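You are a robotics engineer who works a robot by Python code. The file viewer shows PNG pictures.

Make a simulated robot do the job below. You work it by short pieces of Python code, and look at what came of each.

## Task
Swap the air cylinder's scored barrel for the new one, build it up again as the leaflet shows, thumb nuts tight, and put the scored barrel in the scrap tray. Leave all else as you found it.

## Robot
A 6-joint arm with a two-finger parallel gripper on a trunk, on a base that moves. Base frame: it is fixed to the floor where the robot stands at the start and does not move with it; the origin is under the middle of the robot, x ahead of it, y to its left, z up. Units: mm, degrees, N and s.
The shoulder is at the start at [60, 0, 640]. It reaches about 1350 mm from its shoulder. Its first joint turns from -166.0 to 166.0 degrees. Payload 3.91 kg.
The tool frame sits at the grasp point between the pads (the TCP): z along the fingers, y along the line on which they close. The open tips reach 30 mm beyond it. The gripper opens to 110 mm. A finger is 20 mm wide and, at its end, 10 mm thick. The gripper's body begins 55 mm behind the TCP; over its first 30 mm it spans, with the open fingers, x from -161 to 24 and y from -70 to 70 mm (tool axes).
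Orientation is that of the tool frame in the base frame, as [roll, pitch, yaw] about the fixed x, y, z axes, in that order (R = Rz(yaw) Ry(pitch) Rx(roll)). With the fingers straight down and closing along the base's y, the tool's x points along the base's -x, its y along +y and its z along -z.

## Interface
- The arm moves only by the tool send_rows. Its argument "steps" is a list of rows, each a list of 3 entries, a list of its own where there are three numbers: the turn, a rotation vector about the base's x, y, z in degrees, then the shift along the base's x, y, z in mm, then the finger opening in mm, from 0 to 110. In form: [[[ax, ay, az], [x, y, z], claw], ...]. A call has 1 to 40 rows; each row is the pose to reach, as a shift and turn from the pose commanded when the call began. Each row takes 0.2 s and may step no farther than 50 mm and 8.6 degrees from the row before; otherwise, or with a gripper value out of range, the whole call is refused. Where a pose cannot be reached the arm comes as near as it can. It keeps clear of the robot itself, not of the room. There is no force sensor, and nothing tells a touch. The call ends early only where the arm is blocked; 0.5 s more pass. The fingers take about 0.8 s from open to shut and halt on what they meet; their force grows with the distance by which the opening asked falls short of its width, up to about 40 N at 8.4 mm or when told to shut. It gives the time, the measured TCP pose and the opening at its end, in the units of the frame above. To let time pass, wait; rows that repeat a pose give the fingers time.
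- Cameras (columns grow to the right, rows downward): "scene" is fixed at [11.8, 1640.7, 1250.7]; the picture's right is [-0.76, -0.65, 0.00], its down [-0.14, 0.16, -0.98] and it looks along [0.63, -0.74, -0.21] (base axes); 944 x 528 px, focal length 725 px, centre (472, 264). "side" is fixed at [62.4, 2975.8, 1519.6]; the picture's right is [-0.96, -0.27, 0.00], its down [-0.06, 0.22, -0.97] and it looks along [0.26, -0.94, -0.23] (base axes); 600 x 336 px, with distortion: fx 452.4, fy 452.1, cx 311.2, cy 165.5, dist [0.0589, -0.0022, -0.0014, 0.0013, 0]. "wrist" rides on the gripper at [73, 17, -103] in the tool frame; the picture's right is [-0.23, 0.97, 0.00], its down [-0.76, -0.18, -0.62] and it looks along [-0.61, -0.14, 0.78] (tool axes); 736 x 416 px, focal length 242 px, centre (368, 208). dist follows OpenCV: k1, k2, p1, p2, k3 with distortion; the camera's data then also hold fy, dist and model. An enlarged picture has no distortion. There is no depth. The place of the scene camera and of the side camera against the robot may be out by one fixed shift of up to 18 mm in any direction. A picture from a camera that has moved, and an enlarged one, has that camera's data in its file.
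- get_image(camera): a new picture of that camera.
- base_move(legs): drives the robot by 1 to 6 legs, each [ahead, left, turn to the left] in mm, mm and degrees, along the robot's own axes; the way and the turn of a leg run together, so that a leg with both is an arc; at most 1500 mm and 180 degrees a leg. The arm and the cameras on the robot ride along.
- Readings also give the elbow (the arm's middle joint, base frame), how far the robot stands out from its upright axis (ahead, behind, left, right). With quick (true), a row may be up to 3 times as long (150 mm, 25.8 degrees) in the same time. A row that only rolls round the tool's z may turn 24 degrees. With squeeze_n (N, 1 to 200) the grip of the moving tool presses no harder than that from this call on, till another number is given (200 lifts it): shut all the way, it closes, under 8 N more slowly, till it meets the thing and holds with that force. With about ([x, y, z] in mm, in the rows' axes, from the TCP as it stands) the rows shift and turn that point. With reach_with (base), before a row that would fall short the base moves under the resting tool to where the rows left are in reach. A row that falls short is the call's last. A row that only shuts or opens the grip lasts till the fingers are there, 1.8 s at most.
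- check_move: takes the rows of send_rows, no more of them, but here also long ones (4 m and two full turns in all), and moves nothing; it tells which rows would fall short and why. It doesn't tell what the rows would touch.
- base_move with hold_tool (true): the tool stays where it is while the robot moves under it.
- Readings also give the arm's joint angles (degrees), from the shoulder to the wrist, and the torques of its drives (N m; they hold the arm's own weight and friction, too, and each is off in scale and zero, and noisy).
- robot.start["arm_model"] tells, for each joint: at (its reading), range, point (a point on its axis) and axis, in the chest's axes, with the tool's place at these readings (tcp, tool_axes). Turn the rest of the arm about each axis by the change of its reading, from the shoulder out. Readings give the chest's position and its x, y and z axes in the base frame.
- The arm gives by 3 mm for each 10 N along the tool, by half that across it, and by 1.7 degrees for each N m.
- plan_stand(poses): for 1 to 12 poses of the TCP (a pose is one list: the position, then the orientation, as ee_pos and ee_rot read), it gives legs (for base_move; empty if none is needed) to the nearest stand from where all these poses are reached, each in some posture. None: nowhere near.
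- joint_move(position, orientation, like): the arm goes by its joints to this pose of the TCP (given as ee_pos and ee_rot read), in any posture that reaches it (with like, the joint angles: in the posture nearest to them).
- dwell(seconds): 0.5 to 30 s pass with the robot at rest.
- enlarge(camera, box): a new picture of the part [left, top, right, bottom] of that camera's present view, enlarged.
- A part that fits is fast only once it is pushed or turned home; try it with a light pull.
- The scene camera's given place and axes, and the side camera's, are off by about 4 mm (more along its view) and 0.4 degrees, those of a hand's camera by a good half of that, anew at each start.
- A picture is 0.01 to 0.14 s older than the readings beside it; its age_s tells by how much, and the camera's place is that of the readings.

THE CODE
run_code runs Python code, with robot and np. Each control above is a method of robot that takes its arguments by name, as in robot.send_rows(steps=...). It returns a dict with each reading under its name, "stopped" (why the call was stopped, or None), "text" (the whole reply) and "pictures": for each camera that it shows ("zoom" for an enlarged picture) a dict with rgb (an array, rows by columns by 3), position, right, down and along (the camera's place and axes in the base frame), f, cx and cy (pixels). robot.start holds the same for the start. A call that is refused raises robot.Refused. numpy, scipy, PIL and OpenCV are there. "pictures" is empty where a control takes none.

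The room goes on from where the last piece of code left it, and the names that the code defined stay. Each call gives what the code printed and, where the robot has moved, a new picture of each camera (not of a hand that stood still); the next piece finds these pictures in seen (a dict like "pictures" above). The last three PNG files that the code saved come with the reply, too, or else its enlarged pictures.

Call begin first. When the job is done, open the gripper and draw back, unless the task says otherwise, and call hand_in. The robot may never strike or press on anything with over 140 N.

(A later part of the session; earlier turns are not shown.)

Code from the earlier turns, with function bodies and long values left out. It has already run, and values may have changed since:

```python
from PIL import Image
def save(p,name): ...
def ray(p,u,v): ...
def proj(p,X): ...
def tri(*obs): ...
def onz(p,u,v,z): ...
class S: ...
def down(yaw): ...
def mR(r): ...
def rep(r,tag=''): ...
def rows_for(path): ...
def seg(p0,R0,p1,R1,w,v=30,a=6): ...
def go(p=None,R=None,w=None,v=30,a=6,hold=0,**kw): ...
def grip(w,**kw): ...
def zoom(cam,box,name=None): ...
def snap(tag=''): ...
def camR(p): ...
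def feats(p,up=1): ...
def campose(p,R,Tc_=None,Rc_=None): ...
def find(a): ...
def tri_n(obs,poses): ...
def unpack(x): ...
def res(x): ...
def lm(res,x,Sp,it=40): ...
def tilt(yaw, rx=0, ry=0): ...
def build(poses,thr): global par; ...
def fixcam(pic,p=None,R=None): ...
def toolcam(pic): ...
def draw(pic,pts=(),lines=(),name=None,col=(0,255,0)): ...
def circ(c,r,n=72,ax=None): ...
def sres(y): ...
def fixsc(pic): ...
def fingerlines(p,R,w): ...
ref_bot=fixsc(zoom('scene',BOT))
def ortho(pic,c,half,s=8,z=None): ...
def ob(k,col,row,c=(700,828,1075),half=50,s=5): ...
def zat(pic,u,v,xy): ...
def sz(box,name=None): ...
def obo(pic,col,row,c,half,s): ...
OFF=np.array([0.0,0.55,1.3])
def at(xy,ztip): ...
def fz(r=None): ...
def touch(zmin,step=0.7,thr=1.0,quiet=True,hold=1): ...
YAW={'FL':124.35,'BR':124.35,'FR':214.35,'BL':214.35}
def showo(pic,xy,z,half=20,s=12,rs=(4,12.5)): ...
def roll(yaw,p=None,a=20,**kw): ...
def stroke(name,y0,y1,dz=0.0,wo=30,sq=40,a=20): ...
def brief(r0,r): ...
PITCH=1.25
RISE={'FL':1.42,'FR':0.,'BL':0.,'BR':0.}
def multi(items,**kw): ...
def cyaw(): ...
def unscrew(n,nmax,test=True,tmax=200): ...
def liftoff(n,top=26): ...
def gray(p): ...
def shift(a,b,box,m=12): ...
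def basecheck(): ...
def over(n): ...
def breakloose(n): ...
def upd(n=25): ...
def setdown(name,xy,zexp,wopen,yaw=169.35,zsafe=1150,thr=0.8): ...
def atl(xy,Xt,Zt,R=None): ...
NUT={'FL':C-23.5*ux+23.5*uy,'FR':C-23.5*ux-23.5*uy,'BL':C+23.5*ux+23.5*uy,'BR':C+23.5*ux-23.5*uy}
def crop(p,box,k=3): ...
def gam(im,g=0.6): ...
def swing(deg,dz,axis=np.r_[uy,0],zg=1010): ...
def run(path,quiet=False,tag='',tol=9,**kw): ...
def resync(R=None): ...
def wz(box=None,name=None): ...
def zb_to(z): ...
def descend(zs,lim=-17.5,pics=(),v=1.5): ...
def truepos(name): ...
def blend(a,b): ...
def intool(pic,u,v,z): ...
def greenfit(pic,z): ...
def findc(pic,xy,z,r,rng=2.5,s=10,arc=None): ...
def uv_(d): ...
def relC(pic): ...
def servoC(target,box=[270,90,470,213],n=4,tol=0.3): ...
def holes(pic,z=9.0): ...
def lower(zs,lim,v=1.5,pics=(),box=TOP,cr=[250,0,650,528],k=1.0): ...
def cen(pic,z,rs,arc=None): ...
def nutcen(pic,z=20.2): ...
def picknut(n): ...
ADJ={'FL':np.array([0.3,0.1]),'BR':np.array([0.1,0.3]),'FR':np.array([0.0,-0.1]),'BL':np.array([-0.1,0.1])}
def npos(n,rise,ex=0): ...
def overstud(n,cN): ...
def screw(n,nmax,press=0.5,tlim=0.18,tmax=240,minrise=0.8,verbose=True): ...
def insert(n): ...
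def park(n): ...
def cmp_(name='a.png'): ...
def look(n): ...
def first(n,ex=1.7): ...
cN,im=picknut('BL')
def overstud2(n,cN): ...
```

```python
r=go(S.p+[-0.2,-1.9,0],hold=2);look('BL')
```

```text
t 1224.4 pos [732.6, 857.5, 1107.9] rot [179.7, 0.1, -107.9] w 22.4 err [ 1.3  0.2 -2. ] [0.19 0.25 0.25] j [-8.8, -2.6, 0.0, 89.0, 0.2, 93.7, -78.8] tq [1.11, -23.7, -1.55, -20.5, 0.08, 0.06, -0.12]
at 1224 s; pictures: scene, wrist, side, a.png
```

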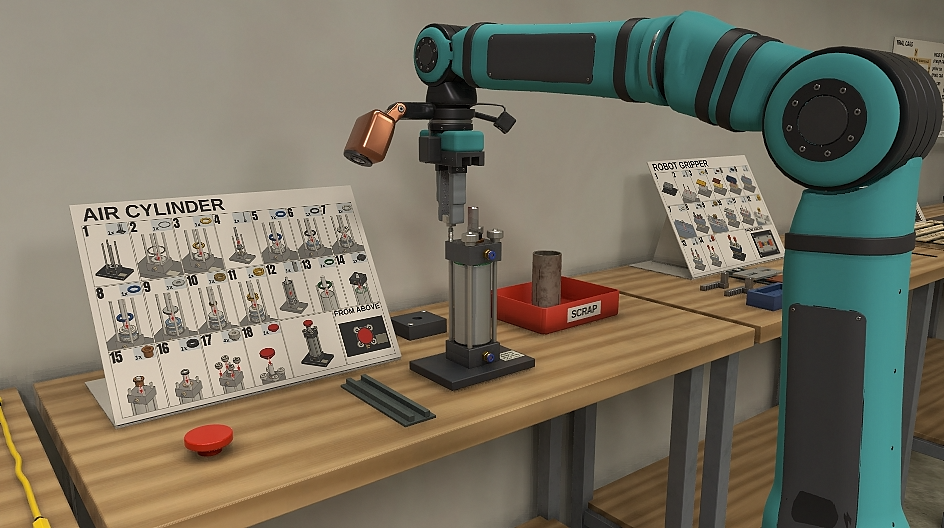

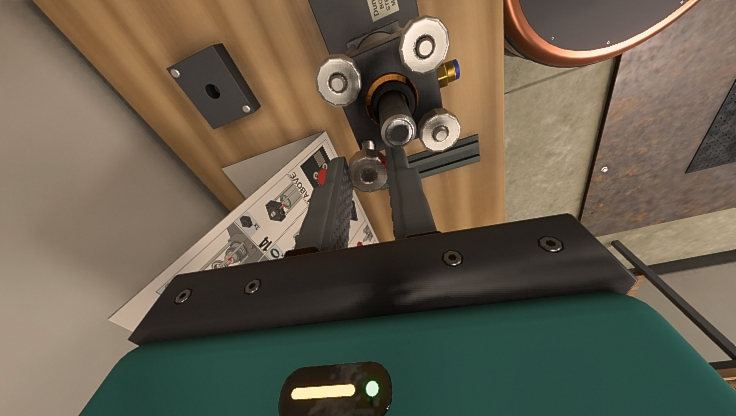

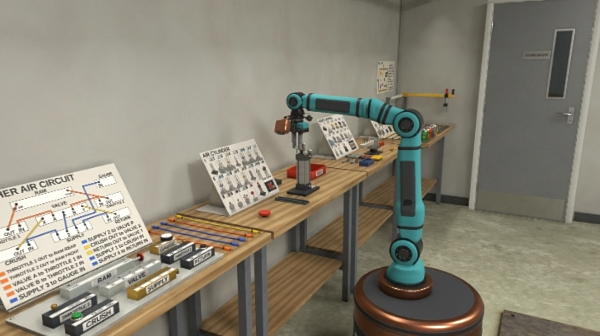

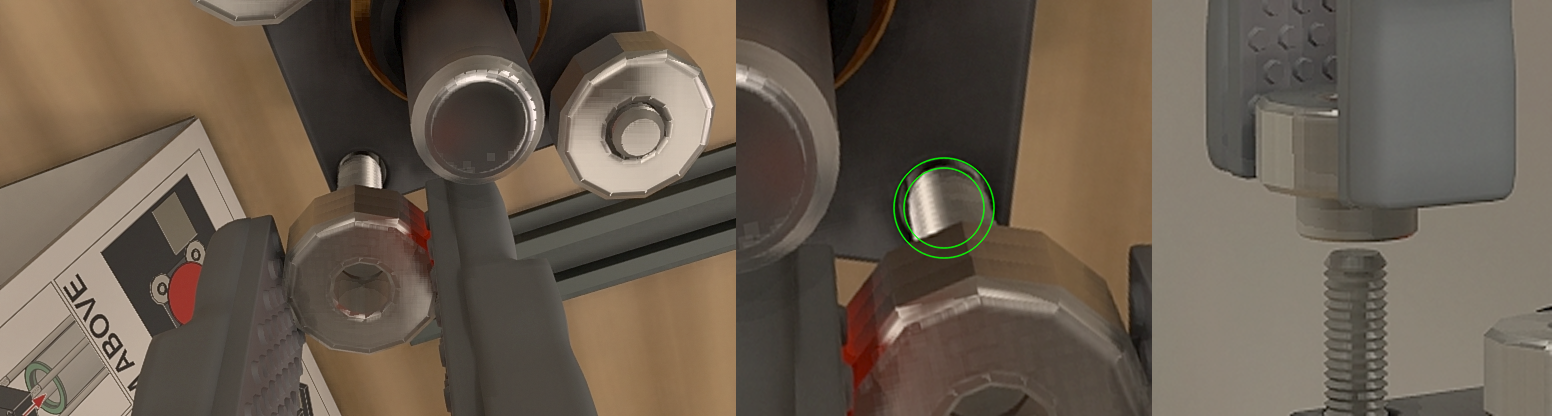

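```python
def insert(n):
    base=fz(S.last);xy0=S.p[:2].copy();out=[]
    z=1106.8+OFF[2]
    def st(xy,z):
        r=go([*xy,z],quiet=True,v=1.5);out.append((S.p.round(1).tolist(),r['ee_pos'],r['joint torques'][3:]));return fz(r)-base
    xy=xy0.copy()
    sp=[np.array([np.cos(a),np.sin(a)])*rr for rr,m in ((0.7,6),(1.4,10)) for a in np.arange(m)*2*np.pi/m-0.9]
    while z>1087.0+OFF[2]:
        d=st(xy,z)
        if d>1.3:
            if z<1095+OFF[2]: break
            free=False
            while sp:
                xy=xy0+sp.pop(0);d=st(xy,z)
                if d<0.6: free=True;break
            if not free: print(*out,sep='\n');return False
        z-=1.2 if z>1102 else (2 if z>1096 else 0.7)
    print(*out,sep='\n');return True
print(insert('BL'))
s=sz([420,205,510,255],'a.png')
```

```text
([731.3, 857.3, 1108.7], [731.2, 857.8, 1106.2], [-20.78, 0.01, 0.04, -0.07])
([731.3, 857.3, 1107.5], [732.9, 857.9, 1104.7], [-20.58, 0.01, 0.06, -0.11])
([731.3, 857.3, 1106.3], [732.7, 857.9, 1104.7], [-20.6, 0.07, 0.03, -0.12])
([731.3, 857.3, 1105.1], [731.9, 856.3, 1102.4], [-20.57, 0.13, 0.01, -0.07])
([731.3, 857.3, 1103.9], [730.9, 857.1, 1102.9], [-20.67, 0.02, 0.03, -0.07])
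([731.3, 857.3, 1102.7], [731.0, 856.2, 1101.2], [-20.75, 0.1, 0.03, -0.13])
([731.3, 857.3, 1101.5], [731.2, 857.4, 1099.8], [-20.82, 0.11, 0.1, -0.1])
([731.3, 857.3, 1099.5], [732.2, 856.8, 1097.4], [-20.62, 0.03, 0.04, -0.08])
([731.3, 857.3, 1097.5], [731.6, 856.9, 1094.2], [-21.0, -0.03, 0.05, -0.14])
([731.3, 857.3, 1095.5], [731.8, 858.1, 1092.9], [-20.7, 0.06, 0.05, -0.11])
([731.3, 857.3, 1094.8], [731.7, 858.2, 1092.9], [-21.14, 0.06, 0.11, -0.1])
([731.3, 857.3, 1094.1], [731.2, 856.1, 1091.3], [-20.78, 0.04, 0.05, -0.06])
([731.3, 857.3, 1093.4], [731.3, 856.6, 1091.0], [-20.74, 0.15, 0.01, -0.13])
([731.3, 857.3, 1092.7], [730.9, 856.3, 1092.4], [-20.76, 0.08, 0.11, -0.12])
([731.3, 857.3, 1092.0], [731.4, 857.0, 1089.8], [-21.04, 0.06, 0.24, -0.15])
([731.3, 857.3, 1091.3], [731.4, 857.0, 1089.8], [-18.53, -0.05, 0.31, -0.06])
True
at 1233 s; pictures: scene, wrist, side, a.png
```

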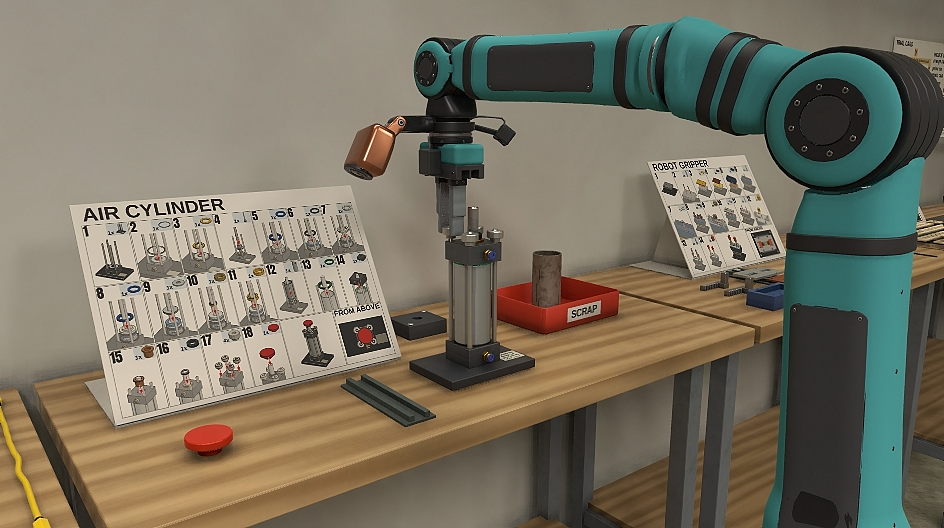

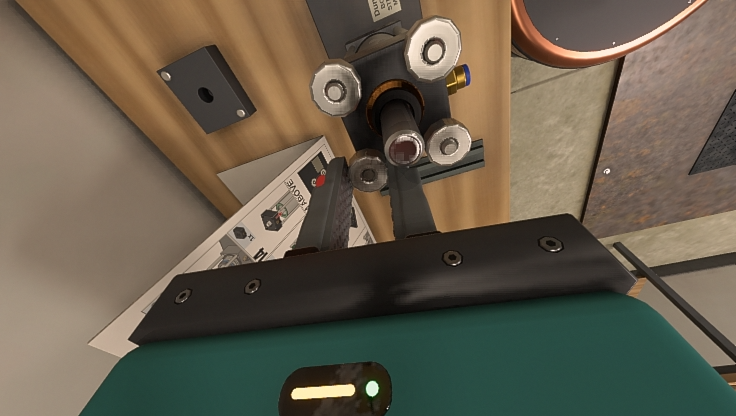

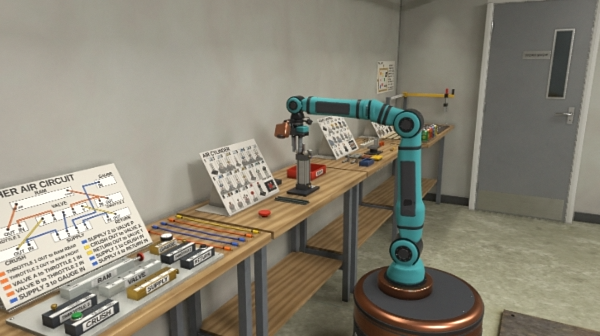

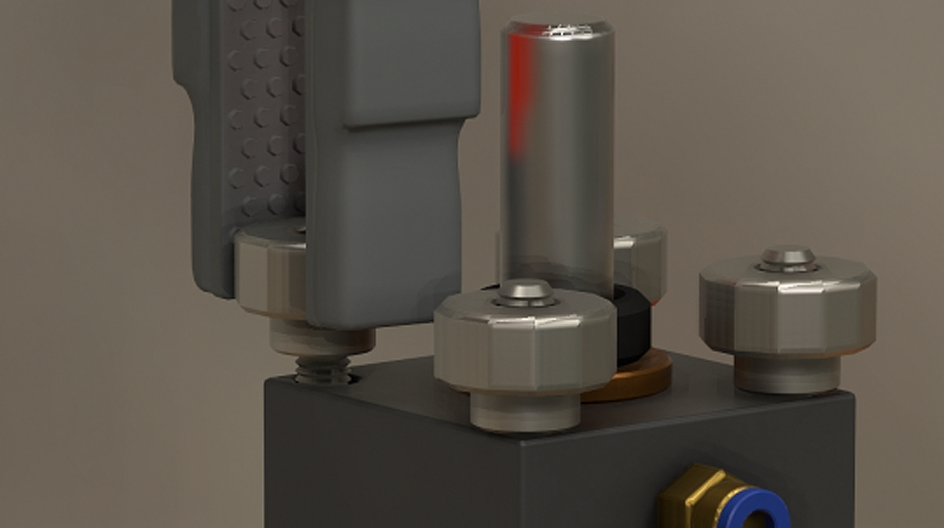

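```python
first('BL',ex=-0.4)
ADJ['BL']=np.array([0.6,-0.2])
screw('BL',14,press=0.3);park('BL');go(S.p+[0,0,22],v=8,quiet=True);s=cmp_();basecheck();upd(16)
```

```text
stud cmd [731.43244132 857.68123158] [ 0.64422906 -0.37095518]
[731.4, 857.0, 1089.8] [-18.64, 0.0, 0.14, -0.11]
226.85 [731.2, 857.1, 1089.7] 22.4 [-18.98, -0.15, 0.05, -0.17]
201.85 [731.0, 857.2, 1089.6] 22.4 [-18.69, -0.11, 0.05, -0.07]
176.85 [731.0, 857.4, 1089.6] 22.4 [-19.96, -0.58, -0.41, -0.11]
BL rise 4.39 w 23.4 e [ 0.2 -1.  -2.7] yaw err -0.0 free [-20.94, 0.13, 0.16, -0.05] tq [-20.47, 0.06, 0.29, -0.14]
BL rise 4.13 w 23.6 e [ 0.4 -1.1 -2.7] yaw err 0.1 free [-20.96, 0.11, 0.14, -0.06] tq [-20.03, -0.12, 0.15, -0.12]
BL rise 3.87 w 22.0 e [ 0.3 -1.  -2.5] yaw err 0.1 free [-21.05, 0.13, 0.14, -0.06] tq [-20.27, -0.04, 0.3, -0.13]
BL rise 3.61 w 23.6 e [-0.1 -0.6 -0.9] yaw err -0.0 free [-20.68, 0.06, 0.11, -0.04] tq [-21.08, -0.34, -0.46, -0.07]
BL rise 3.35 w 23.7 e [ 1.1 -0.7 -1.8] yaw err 0.2 free [-21.03, 0.07, 0.15, -0.06] tq [-20.23, -0.03, 0.26, -0.13]
BL rise 3.09 w 22.1 e [ 0.6 -0.6 -1.7] yaw err -0.2 free [-21.0, 0.14, 0.13, -0.06] tq [-18.96, -0.1, 0.23, -0.07]
BL rise 2.83 w 23.6 e [-0.5 -0.5 -2.5] yaw err 0.2 free [-20.66, 0.14, 0.1, -0.06] tq [-20.28, -0.07, 0.27, -0.11]
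BL rise 2.57 w 23.5 e [-0.5 -0.7 -2.4] yaw err -0.0 free [-20.74, 0.16, 0.09, -0.08] tq [-20.76, -0.51, -0.42, -0.08]
BL rise 2.31 w 22.4 e [ 0.  -0.9 -2. ] yaw err 0.2 free [-20.86, 0.1, 0.1, -0.04] tq [-20.14, -0.08, 0.19, -0.09]
BL rise 2.05 w 23.4 e [ 0.7 -0.3 -1.2] yaw err 0.3 free [-20.91, 0.1, 0.17, -0.08] tq [-20.44, 0.06, 0.28, -0.08]
BL rise 1.79 w 23.4 e [-1.3  0.4 -2. ] yaw err -0.2 free [-21.07, 0.16, 0.14, -0.08] tq [-20.34, 0.06, 0.25, -0.13]
BL rise 1.53 w 22.3 e [-0.8  0.5 -2. ] yaw err -0.0 free [-21.04, 0.12, 0.14, -0.06] tq [-20.34, 0.16, 0.31, -0.14]
BL rise 1.26 w 23.5 e [-0.1 -0.5 -2.8] yaw err 0.5 free [-20.59, 0.12, 0.18, -0.09] tq [-21.11, 0.41, -0.45, -0.14]
BL rise 1.00 w 23.5 e [-0.1 -0.6 -3. ] yaw err 0.1 free [-20.99, 0.1, 0.09, -0.04] tq [-20.06, -0.19, 0.27, -0.1]
base shift px [(0.79, -0.62, 0.99), (0.77, -0.33, 0.97), (0.7, -0.17, 0.99), (0.71, -0.17, 0.89), (0.14, -0.03, 0.96)]
OFF [-0.65  0.3   2.33] mean err [ 0.09 -0.5  -2.31]
at 1289 s; pictures: scene, wrist, side, a.png
```

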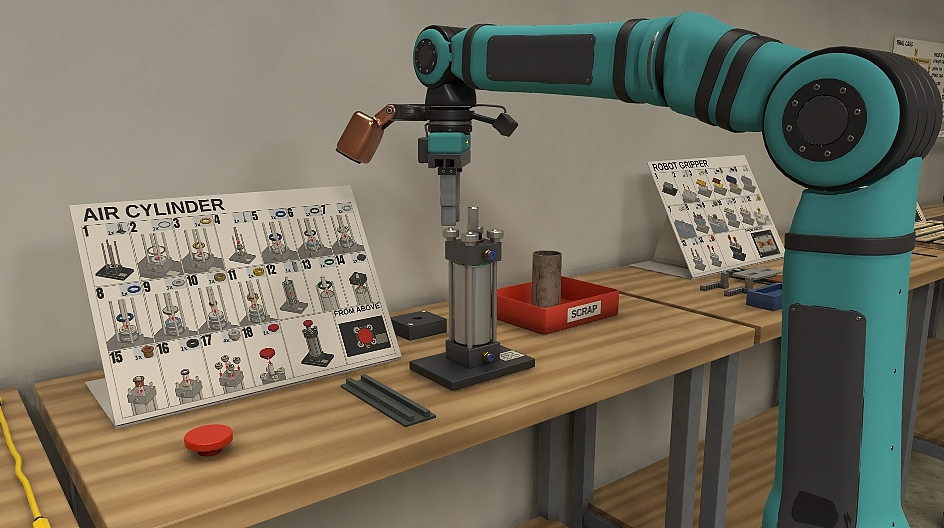

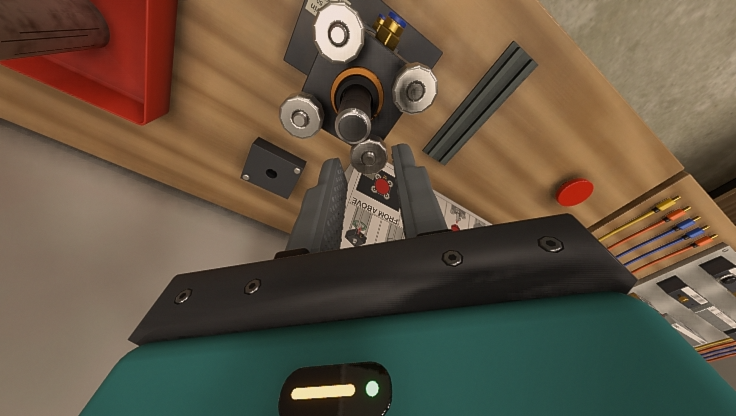

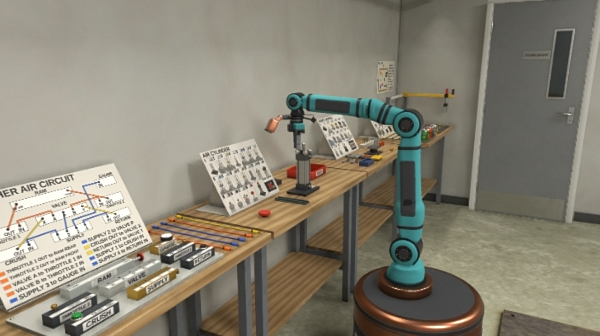

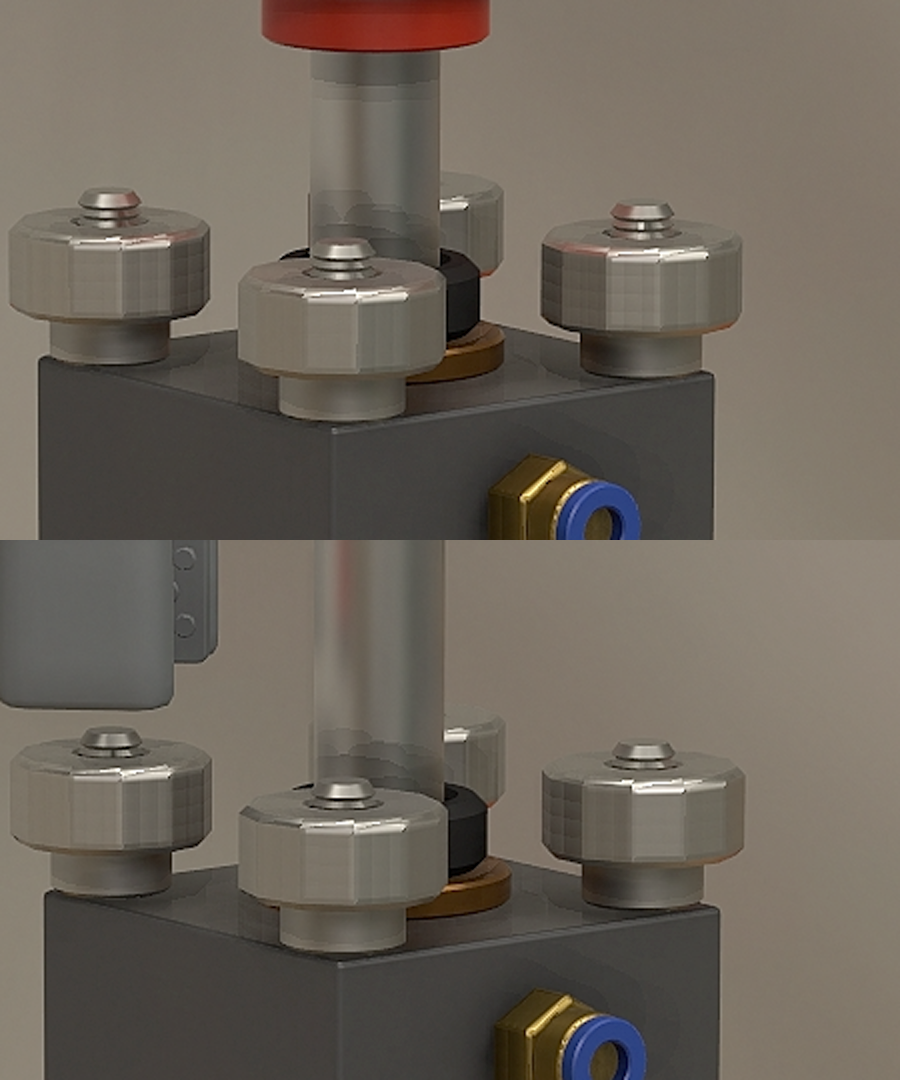

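```python
ADJ.update(FL=np.array([0.4,-0.1]),BR=np.array([0.3,0.0]),FR=np.array([0.5,0.5]),BL=np.array([0.6,-0.2]))
def goto(n):
    if np.linalg.norm(S.p[:2]-NUT[n])>5:
        go([S.p[0],S.p[1],1145+OFF[2]],v=20,quiet=True)
        p=npos(n,RISE[n])
        go([p[0],p[1],1145+OFF[2]],YAW[n],w=30,v=25,a=8,quiet=True)
    p=npos(n,RISE[n])
    go(p+[0,0,20],v=15,quiet=True)
    r=go(p,v=7,quiet=True)
    assert fz(r)<-19.3,('pressing',fz(r))
def leave(n):
    park(n);go(npos(n,RISE[n],22),v=8,quiet=True)
def stroke(n,tlim=0.3,step=25,span=75,sq=40):
    y0=YAW[n]+37.5;p=npos(n,RISE[n])
    ra=multi([(S.p,cyaw(),30,24,0),(p,y0,30,24,0)])
    r=multi([(p,y0,0,24,0)],squeeze_n=sq);out=[r['joint torques'][6]];a=0;hit=False
    while a<span-1e-6:
        a=min(span,a+step)
        r=go(p-[0,0,PITCH*a/360+0.2],y0-a,a=max(step/2,4),quiet=True);out.append(r['joint torques'][6])
        if abs(out[-1]+0.1)>tlim: hit=True;break
    RISE[n]-=PITCH*a/360
    print(n,f"rise {RISE[n]:.2f} a {a} w {r['width']} yawerr {r['ee_rot'][2]%360-(y0-a)%360:.1f}",out,r['joint torques'][3:6])
    return hit
for n in ('BL','FR','FL','BR'):
    goto(n)
    for k in range(2):
        if stroke(n): break
    leave(n)
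s=cmp_();basecheck();upd(16)
```

```text
BL rise 0.74 a 75 w 22.5 yawerr -0.0 [-0.09, -0.09, -0.14, -0.09] [-20.35, 0.05, 0.41]
BL rise 0.48 a 75 w 23.5 yawerr 0.2 [-0.14, -0.06, -0.06, -0.1] [-20.33, -0.08, 0.35]
FR rise 0.74 a 75 w 23.2 yawerr 0.2 [-0.15, -0.1, -0.07, -0.13] [-20.32, -0.18, 0.41]
FR rise 0.48 a 75 w 23.7 yawerr 0.3 [-0.06, -0.08, -0.07, -0.08] [-20.37, -0.14, 0.31]
FL rise 0.77 a 75 w 22.2 yawerr -0.0 [-0.04, -0.1, -0.07, -0.1] [-18.21, -0.64, 1.11]
FL rise 0.51 a 75 w 23.6 yawerr 0.2 [-0.06, -0.09, -0.08, -0.12] [-19.54, -0.71, 0.61]
BR rise 0.74 a 75 w 22.0 yawerr -0.1 [-0.1, -0.09, -0.06, -0.06] [-21.2, -0.86, -0.52]
BR rise 0.48 a 75 w 23.2 yawerr 0.2 [-0.06, -0.06, -0.06, -0.07] [-21.16, 0.14, -0.04]
base shift px [(0.89, -0.68, 0.99), (0.14, -0.68, 0.97), (0.8, -0.21, 0.99), (0.83, -0.21, 0.87), (0.96, -0.83, 0.96)]
OFF [-0.65  0.3   2.54] mean err [ 0.39 -0.63 -2.69]
at 1354 s; pictures: scene, wrist, side, a.png
```

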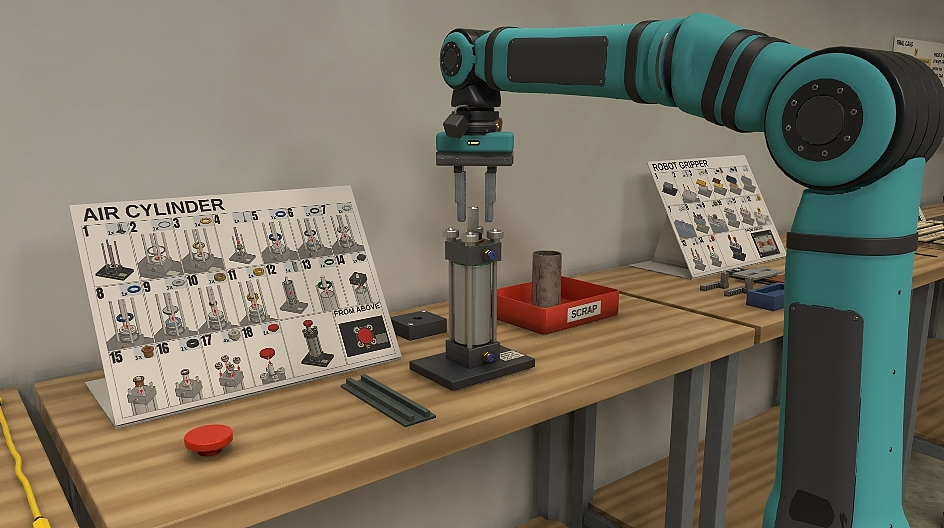

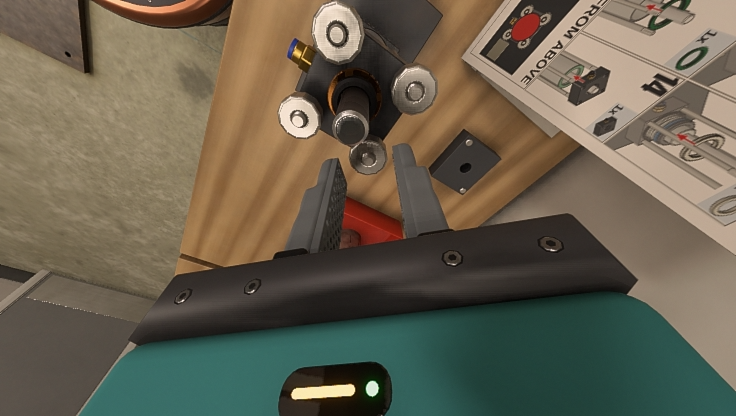

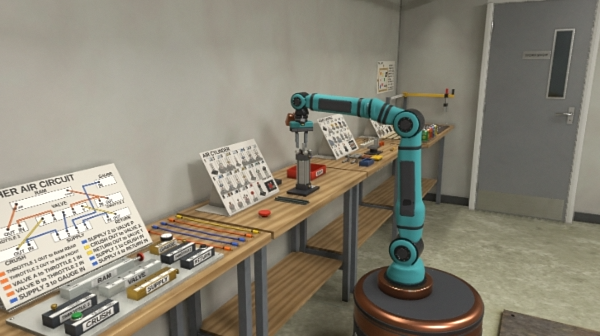

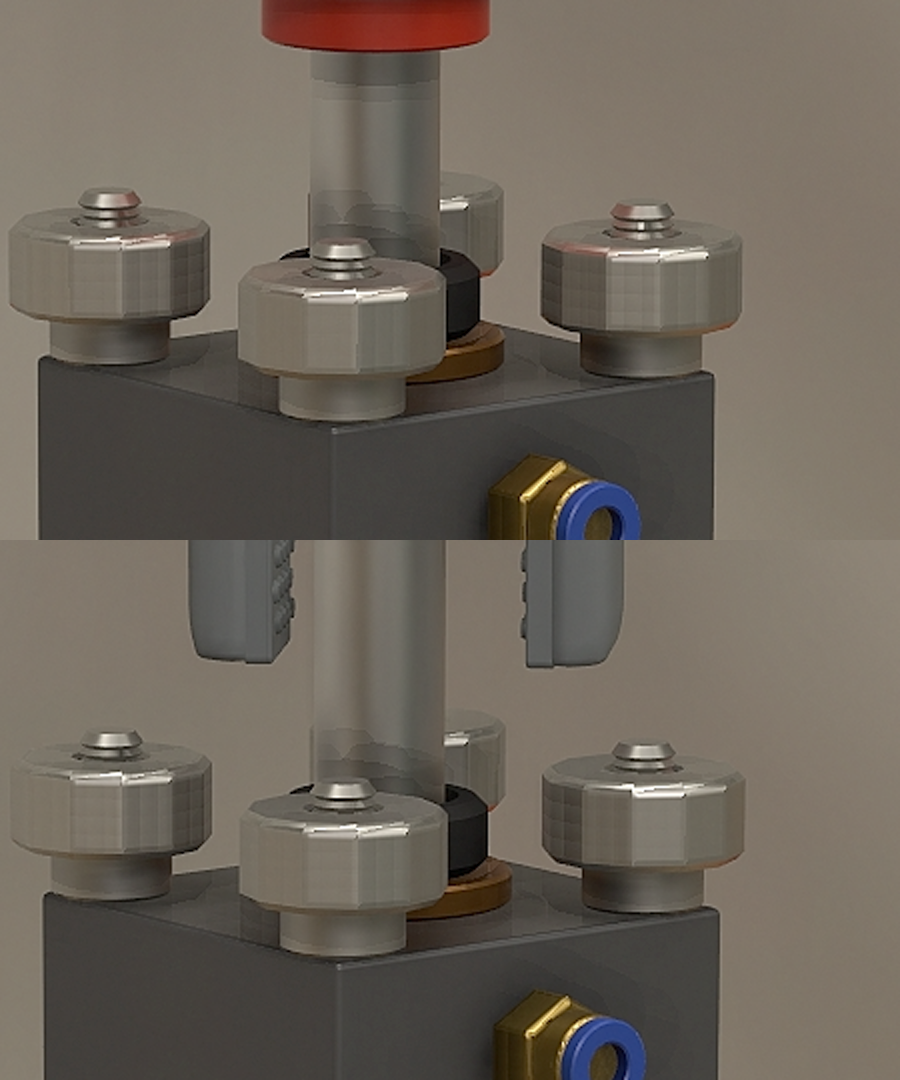

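```python
ADJ['FL']=np.array([0.9,-0.1])
for n in ('BR','FL','FR','BL'):
    goto(n);stroke(n,tlim=0.25,step=15);leave(n)
s=cmp_();basecheck();upd(16)
```

```text
BR rise 0.22 a 75 w 23.5 yawerr 0.2 [-0.12, -0.08, -0.07, -0.07, -0.09, -0.07] [-20.99, -0.67, -0.41]
FL rise 0.25 a 75 w 23.5 yawerr 0.2 [-0.14, -0.12, -0.1, -0.06, -0.07, -0.05] [-20.25, -0.34, 0.51]
FR rise 0.22 a 75 w 22.2 yawerr 0.2 [-0.04, -0.11, -0.1, -0.12, -0.11, -0.08] [-20.28, 0.01, 0.47]
BL rise 0.22 a 75 w 23.8 yawerr 0.2 [-0.09, -0.16, -0.15, -0.09, -0.09, -0.09] [-20.37, 0.08, 0.41]
base shift px [(0.9, -0.69, 0.99), (0.14, -0.7, 0.97), (0.82, -0.21, 0.99), (0.85, -0.21, 0.87), (0.97, -0.81, 0.96)]
OFF [-0.65  0.3   3.55] mean err [ 0.23 -0.42 -3.61]
at 1402 s; pictures: scene, wrist, side, a.png
```

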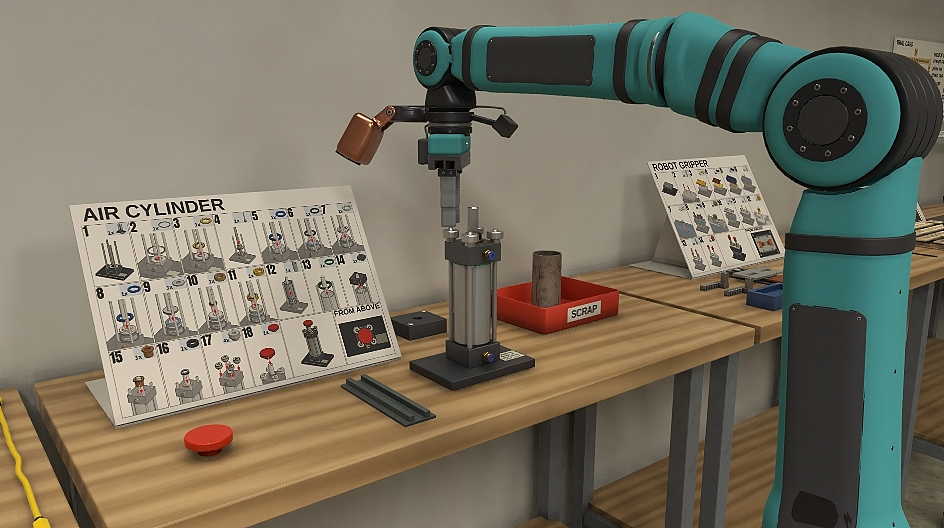

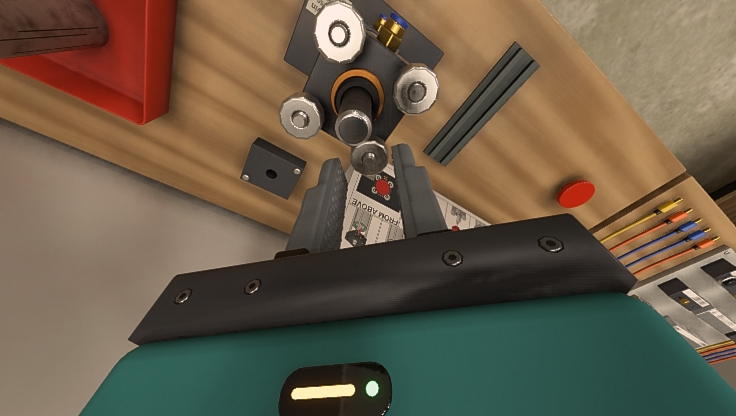

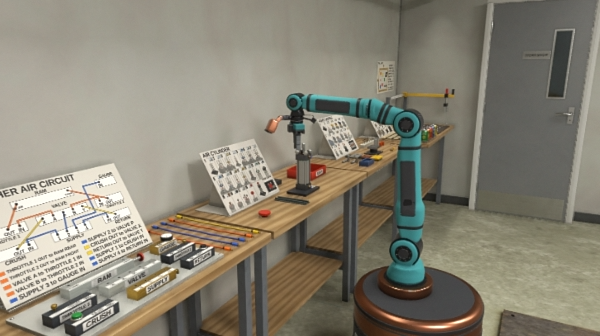

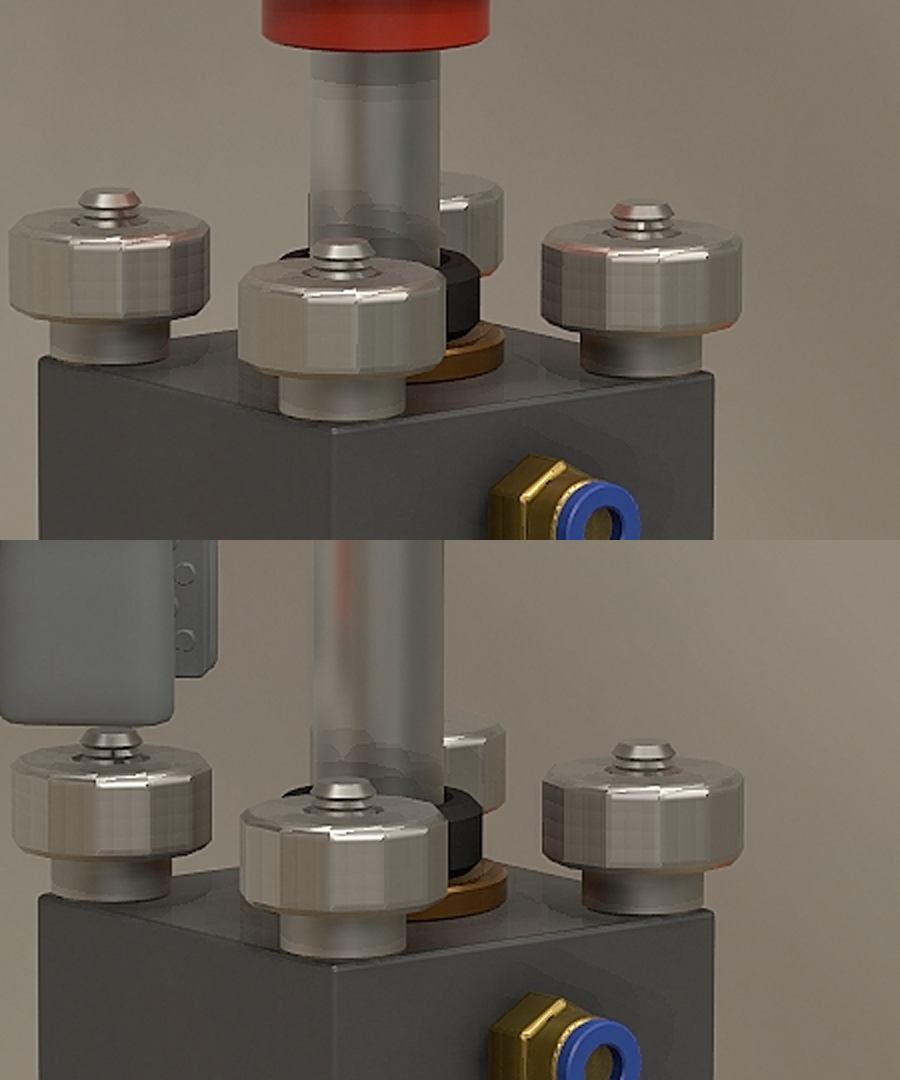

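```python
goto('BL')
for k in range(2):
    if stroke('BL',tlim=0.25,step=7.5): break
basecheck()
```

```text
BL rise -0.04 a 75 w 22.1 yawerr 0.2 [-0.04, -0.09, -0.14, -0.08, -0.12, -0.01, -0.07, -0.03, -0.04, -0.08, -0.07] [-20.9, -0.59, -0.84]
BL rise -0.30 a 75 w 23.5 yawerr 0.6 [-0.02, -0.03, -0.01, -0.01, 0.01, 0.01, 0.04, 0.04, 0.03, 0.05, 0.03] [-20.23, 0.11, 0.36]
base shift px [(0.89, -0.72, 0.99), (0.09, -0.68, 0.97), (0.81, -0.19, 0.99), (0.83, -0.2, 0.88), (0.96, -0.82, 0.96)]
at 1424 s; pictures: scene, wrist, side, 1771_zoom.png
```

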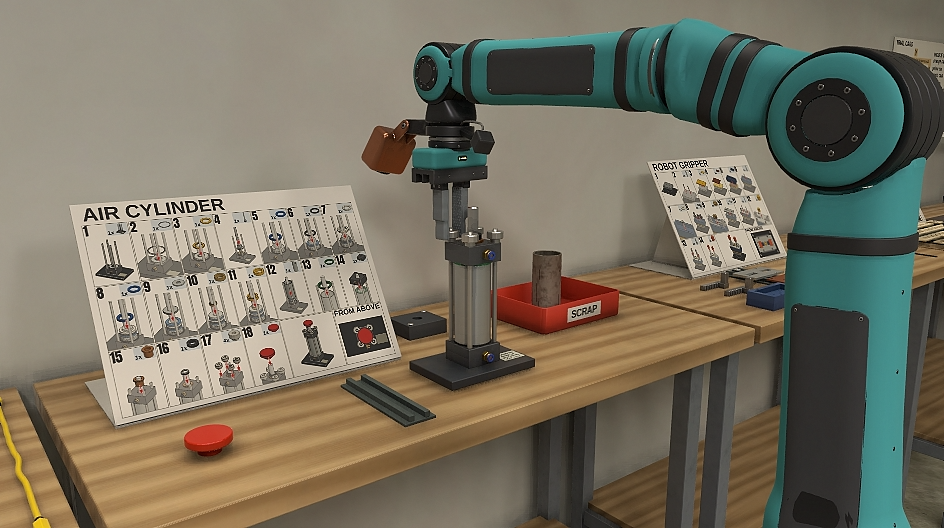

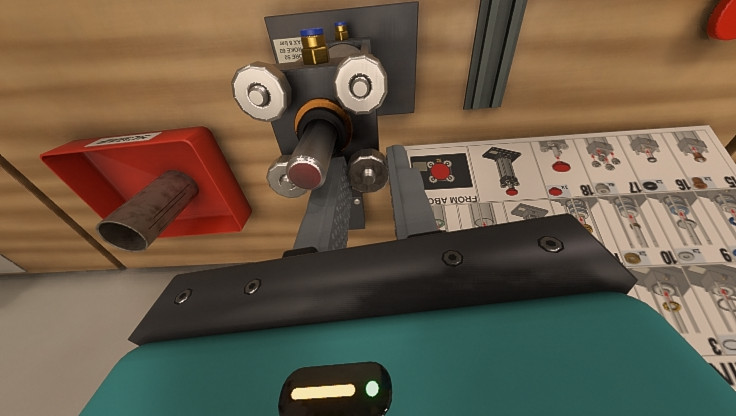

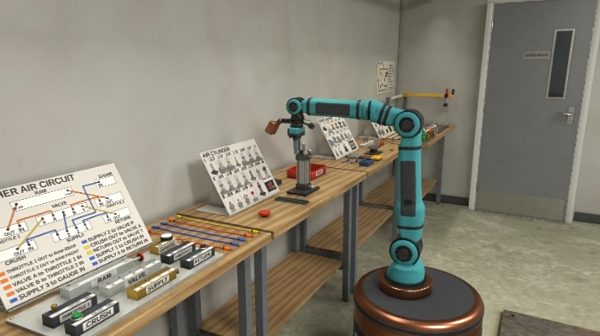

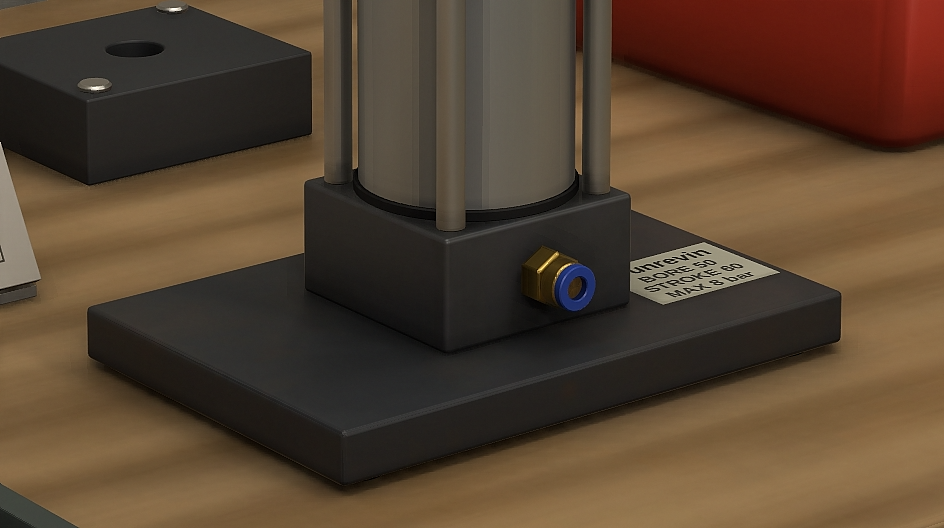

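```python
leave('BL')
for n in ('FR','FL','BR'):
    goto(n)
    for k in range(2):
        if stroke(n,tlim=0.3,step=12.5): break
    leave(n);upd(10)
s=cmp_();basecheck()
```

```text
FR rise -0.04 a 75 w 23.2 yawerr 0.3 [-0.18, -0.03, -0.03, -0.01, 0.02, 0.04, 0.04] [-21.31, -0.49, -0.34]
FR rise -0.30 a 75 w 21.9 yawerr 0.5 [-0.09, -0.03, -0.05, 0.05, 0.06, 0.08, 0.09] [-21.19, -0.74, -0.32]
OFF [-0.65  0.3   2.74] mean err [ 0.29 -0.49 -2.76]
FL rise -0.01 a 75 w 22.4 yawerr -0.0 [-0.07, -0.11, -0.12, -0.18, -0.17, -0.11, -0.09] [-20.35, -0.31, 0.41]
FL rise -0.27 a 75 w 23.5 yawerr 0.2 [-0.16, -0.09, -0.06, -0.01, 0.01, 0.02, -0.15] [-21.05, -0.72, -0.44]
OFF [-0.65  0.3   2.25] mean err [ 0.34 -0.47 -2.62]
BR rise -0.04 a 75 w 22.1 yawerr 0.5 [-0.06, -0.1, -0.11, -0.1, -0.12, -0.07, -0.09] [-21.27, -0.74, -0.28]
BR rise -0.30 a 75 w 23.7 yawerr 0.5 [-0.02, -0.04, 0.02, 0.03, 0.04, 0.05, 0.04] [-20.42, -0.29, 0.36]
OFF [-0.65  0.3   2.46] mean err [-0.16 -0.57 -2.58]
base shift px [(0.92, -0.76, 0.99), (0.09, -0.7, 0.97), (0.84, -0.2, 0.99), (0.88, -0.2, 0.87), (0.96, -0.82, 0.96)]
at 1490 s; pictures: scene, wrist, side, a.png
```

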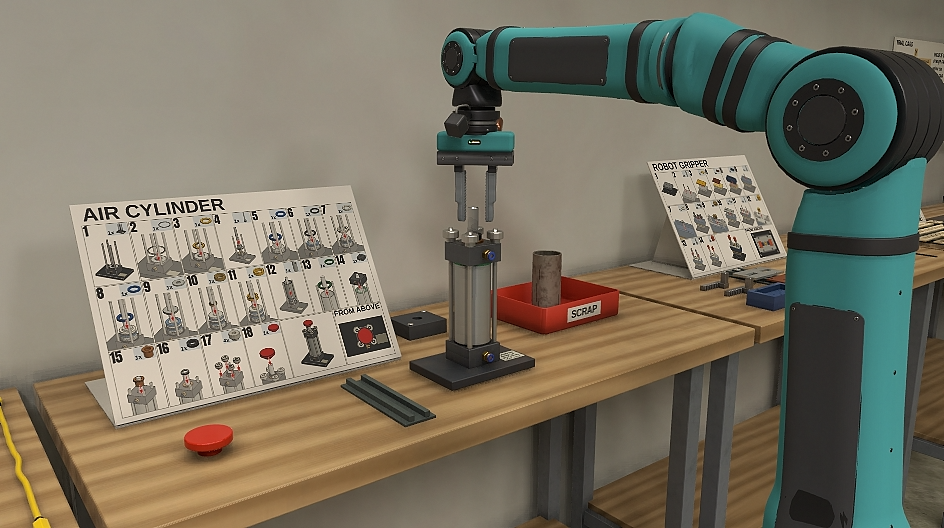

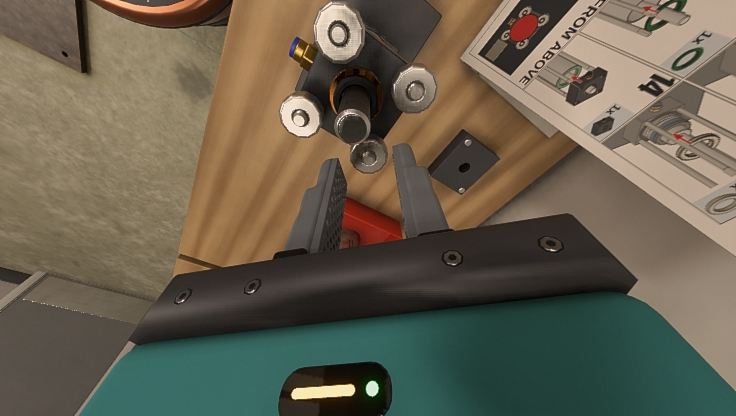

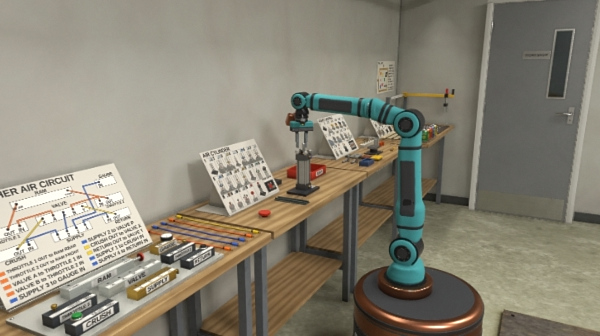

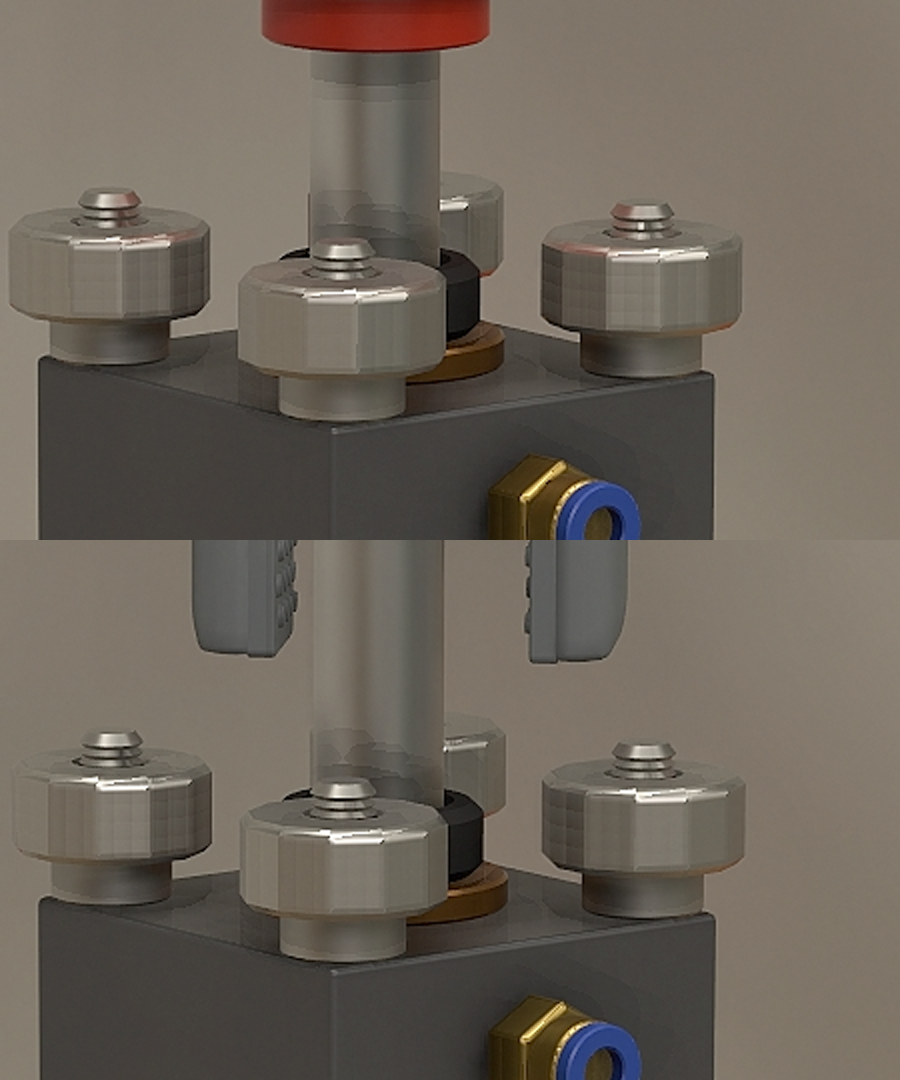

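```python
print(len(S.log),S.log[0][2]['time'])
for n in ('BR','FL','BL','FR'):
    goto(n);stroke(n,tlim=0.42,step=7.5);leave(n);upd(10)
s=cmp_();b=basecheck()
Image.fromarray(gam(np.vstack([crop(ref_bot,[280,130,680,260],2),crop(b,[280,130,680,260],2)]),0.7)).save('b.png')
```

```text
673 755.5
BR rise -0.56 a 75 w 22.5 yawerr 0.8 [-0.14, -0.15, 0.02, 0.08, 0.12, 0.11, 0.11, 0.13, 0.17, 0.16, 0.18] [-20.96, -0.77, -0.25]
OFF [-0.65  0.3   2.36] mean err [ 0.4  -0.81 -2.35]
FL rise -0.53 a 75 w 22.3 yawerr 1.1 [-0.08, -0.11, -0.06, 0.1, 0.11, 0.14, 0.14, 0.16, 0.18, 0.22, 0.22] [-21.06, -0.71, -0.37]
OFF [-0.65  0.3   1.88] mean err [ 0.19 -0.09 -1.88]
BL rise -0.53 a 67.5 w 22.4 yawerr 0.8 [0.0, -0.16, 0.04, 0.05, 0.07, 0.08, 0.09, 0.1, 0.13, 0.34] [-20.24, 0.02, 0.16]
OFF [-0.65  0.3   1.35] mean err [-0.14 -0.38 -1.41]
FR rise -0.51 a 60.0 w 22.4 yawerr 1.2 [-0.05, 0.04, 0.07, 0.08, 0.12, 0.07, -0.1, -0.06, 0.47] [-19.97, 0.01, 0.18]
OFF [-0.65  0.3   1.06] mean err [ 0.13 -0.52 -1.14]
base shift px [(0.95, -0.81, 1.0), (-0.01, -0.74, 0.98), (0.88, -0.16, 0.99), (0.92, -0.18, 0.89), (0.94, -0.84, 0.95)]
at 1552 s; pictures: scene, wrist, side, a.png, b.png
```

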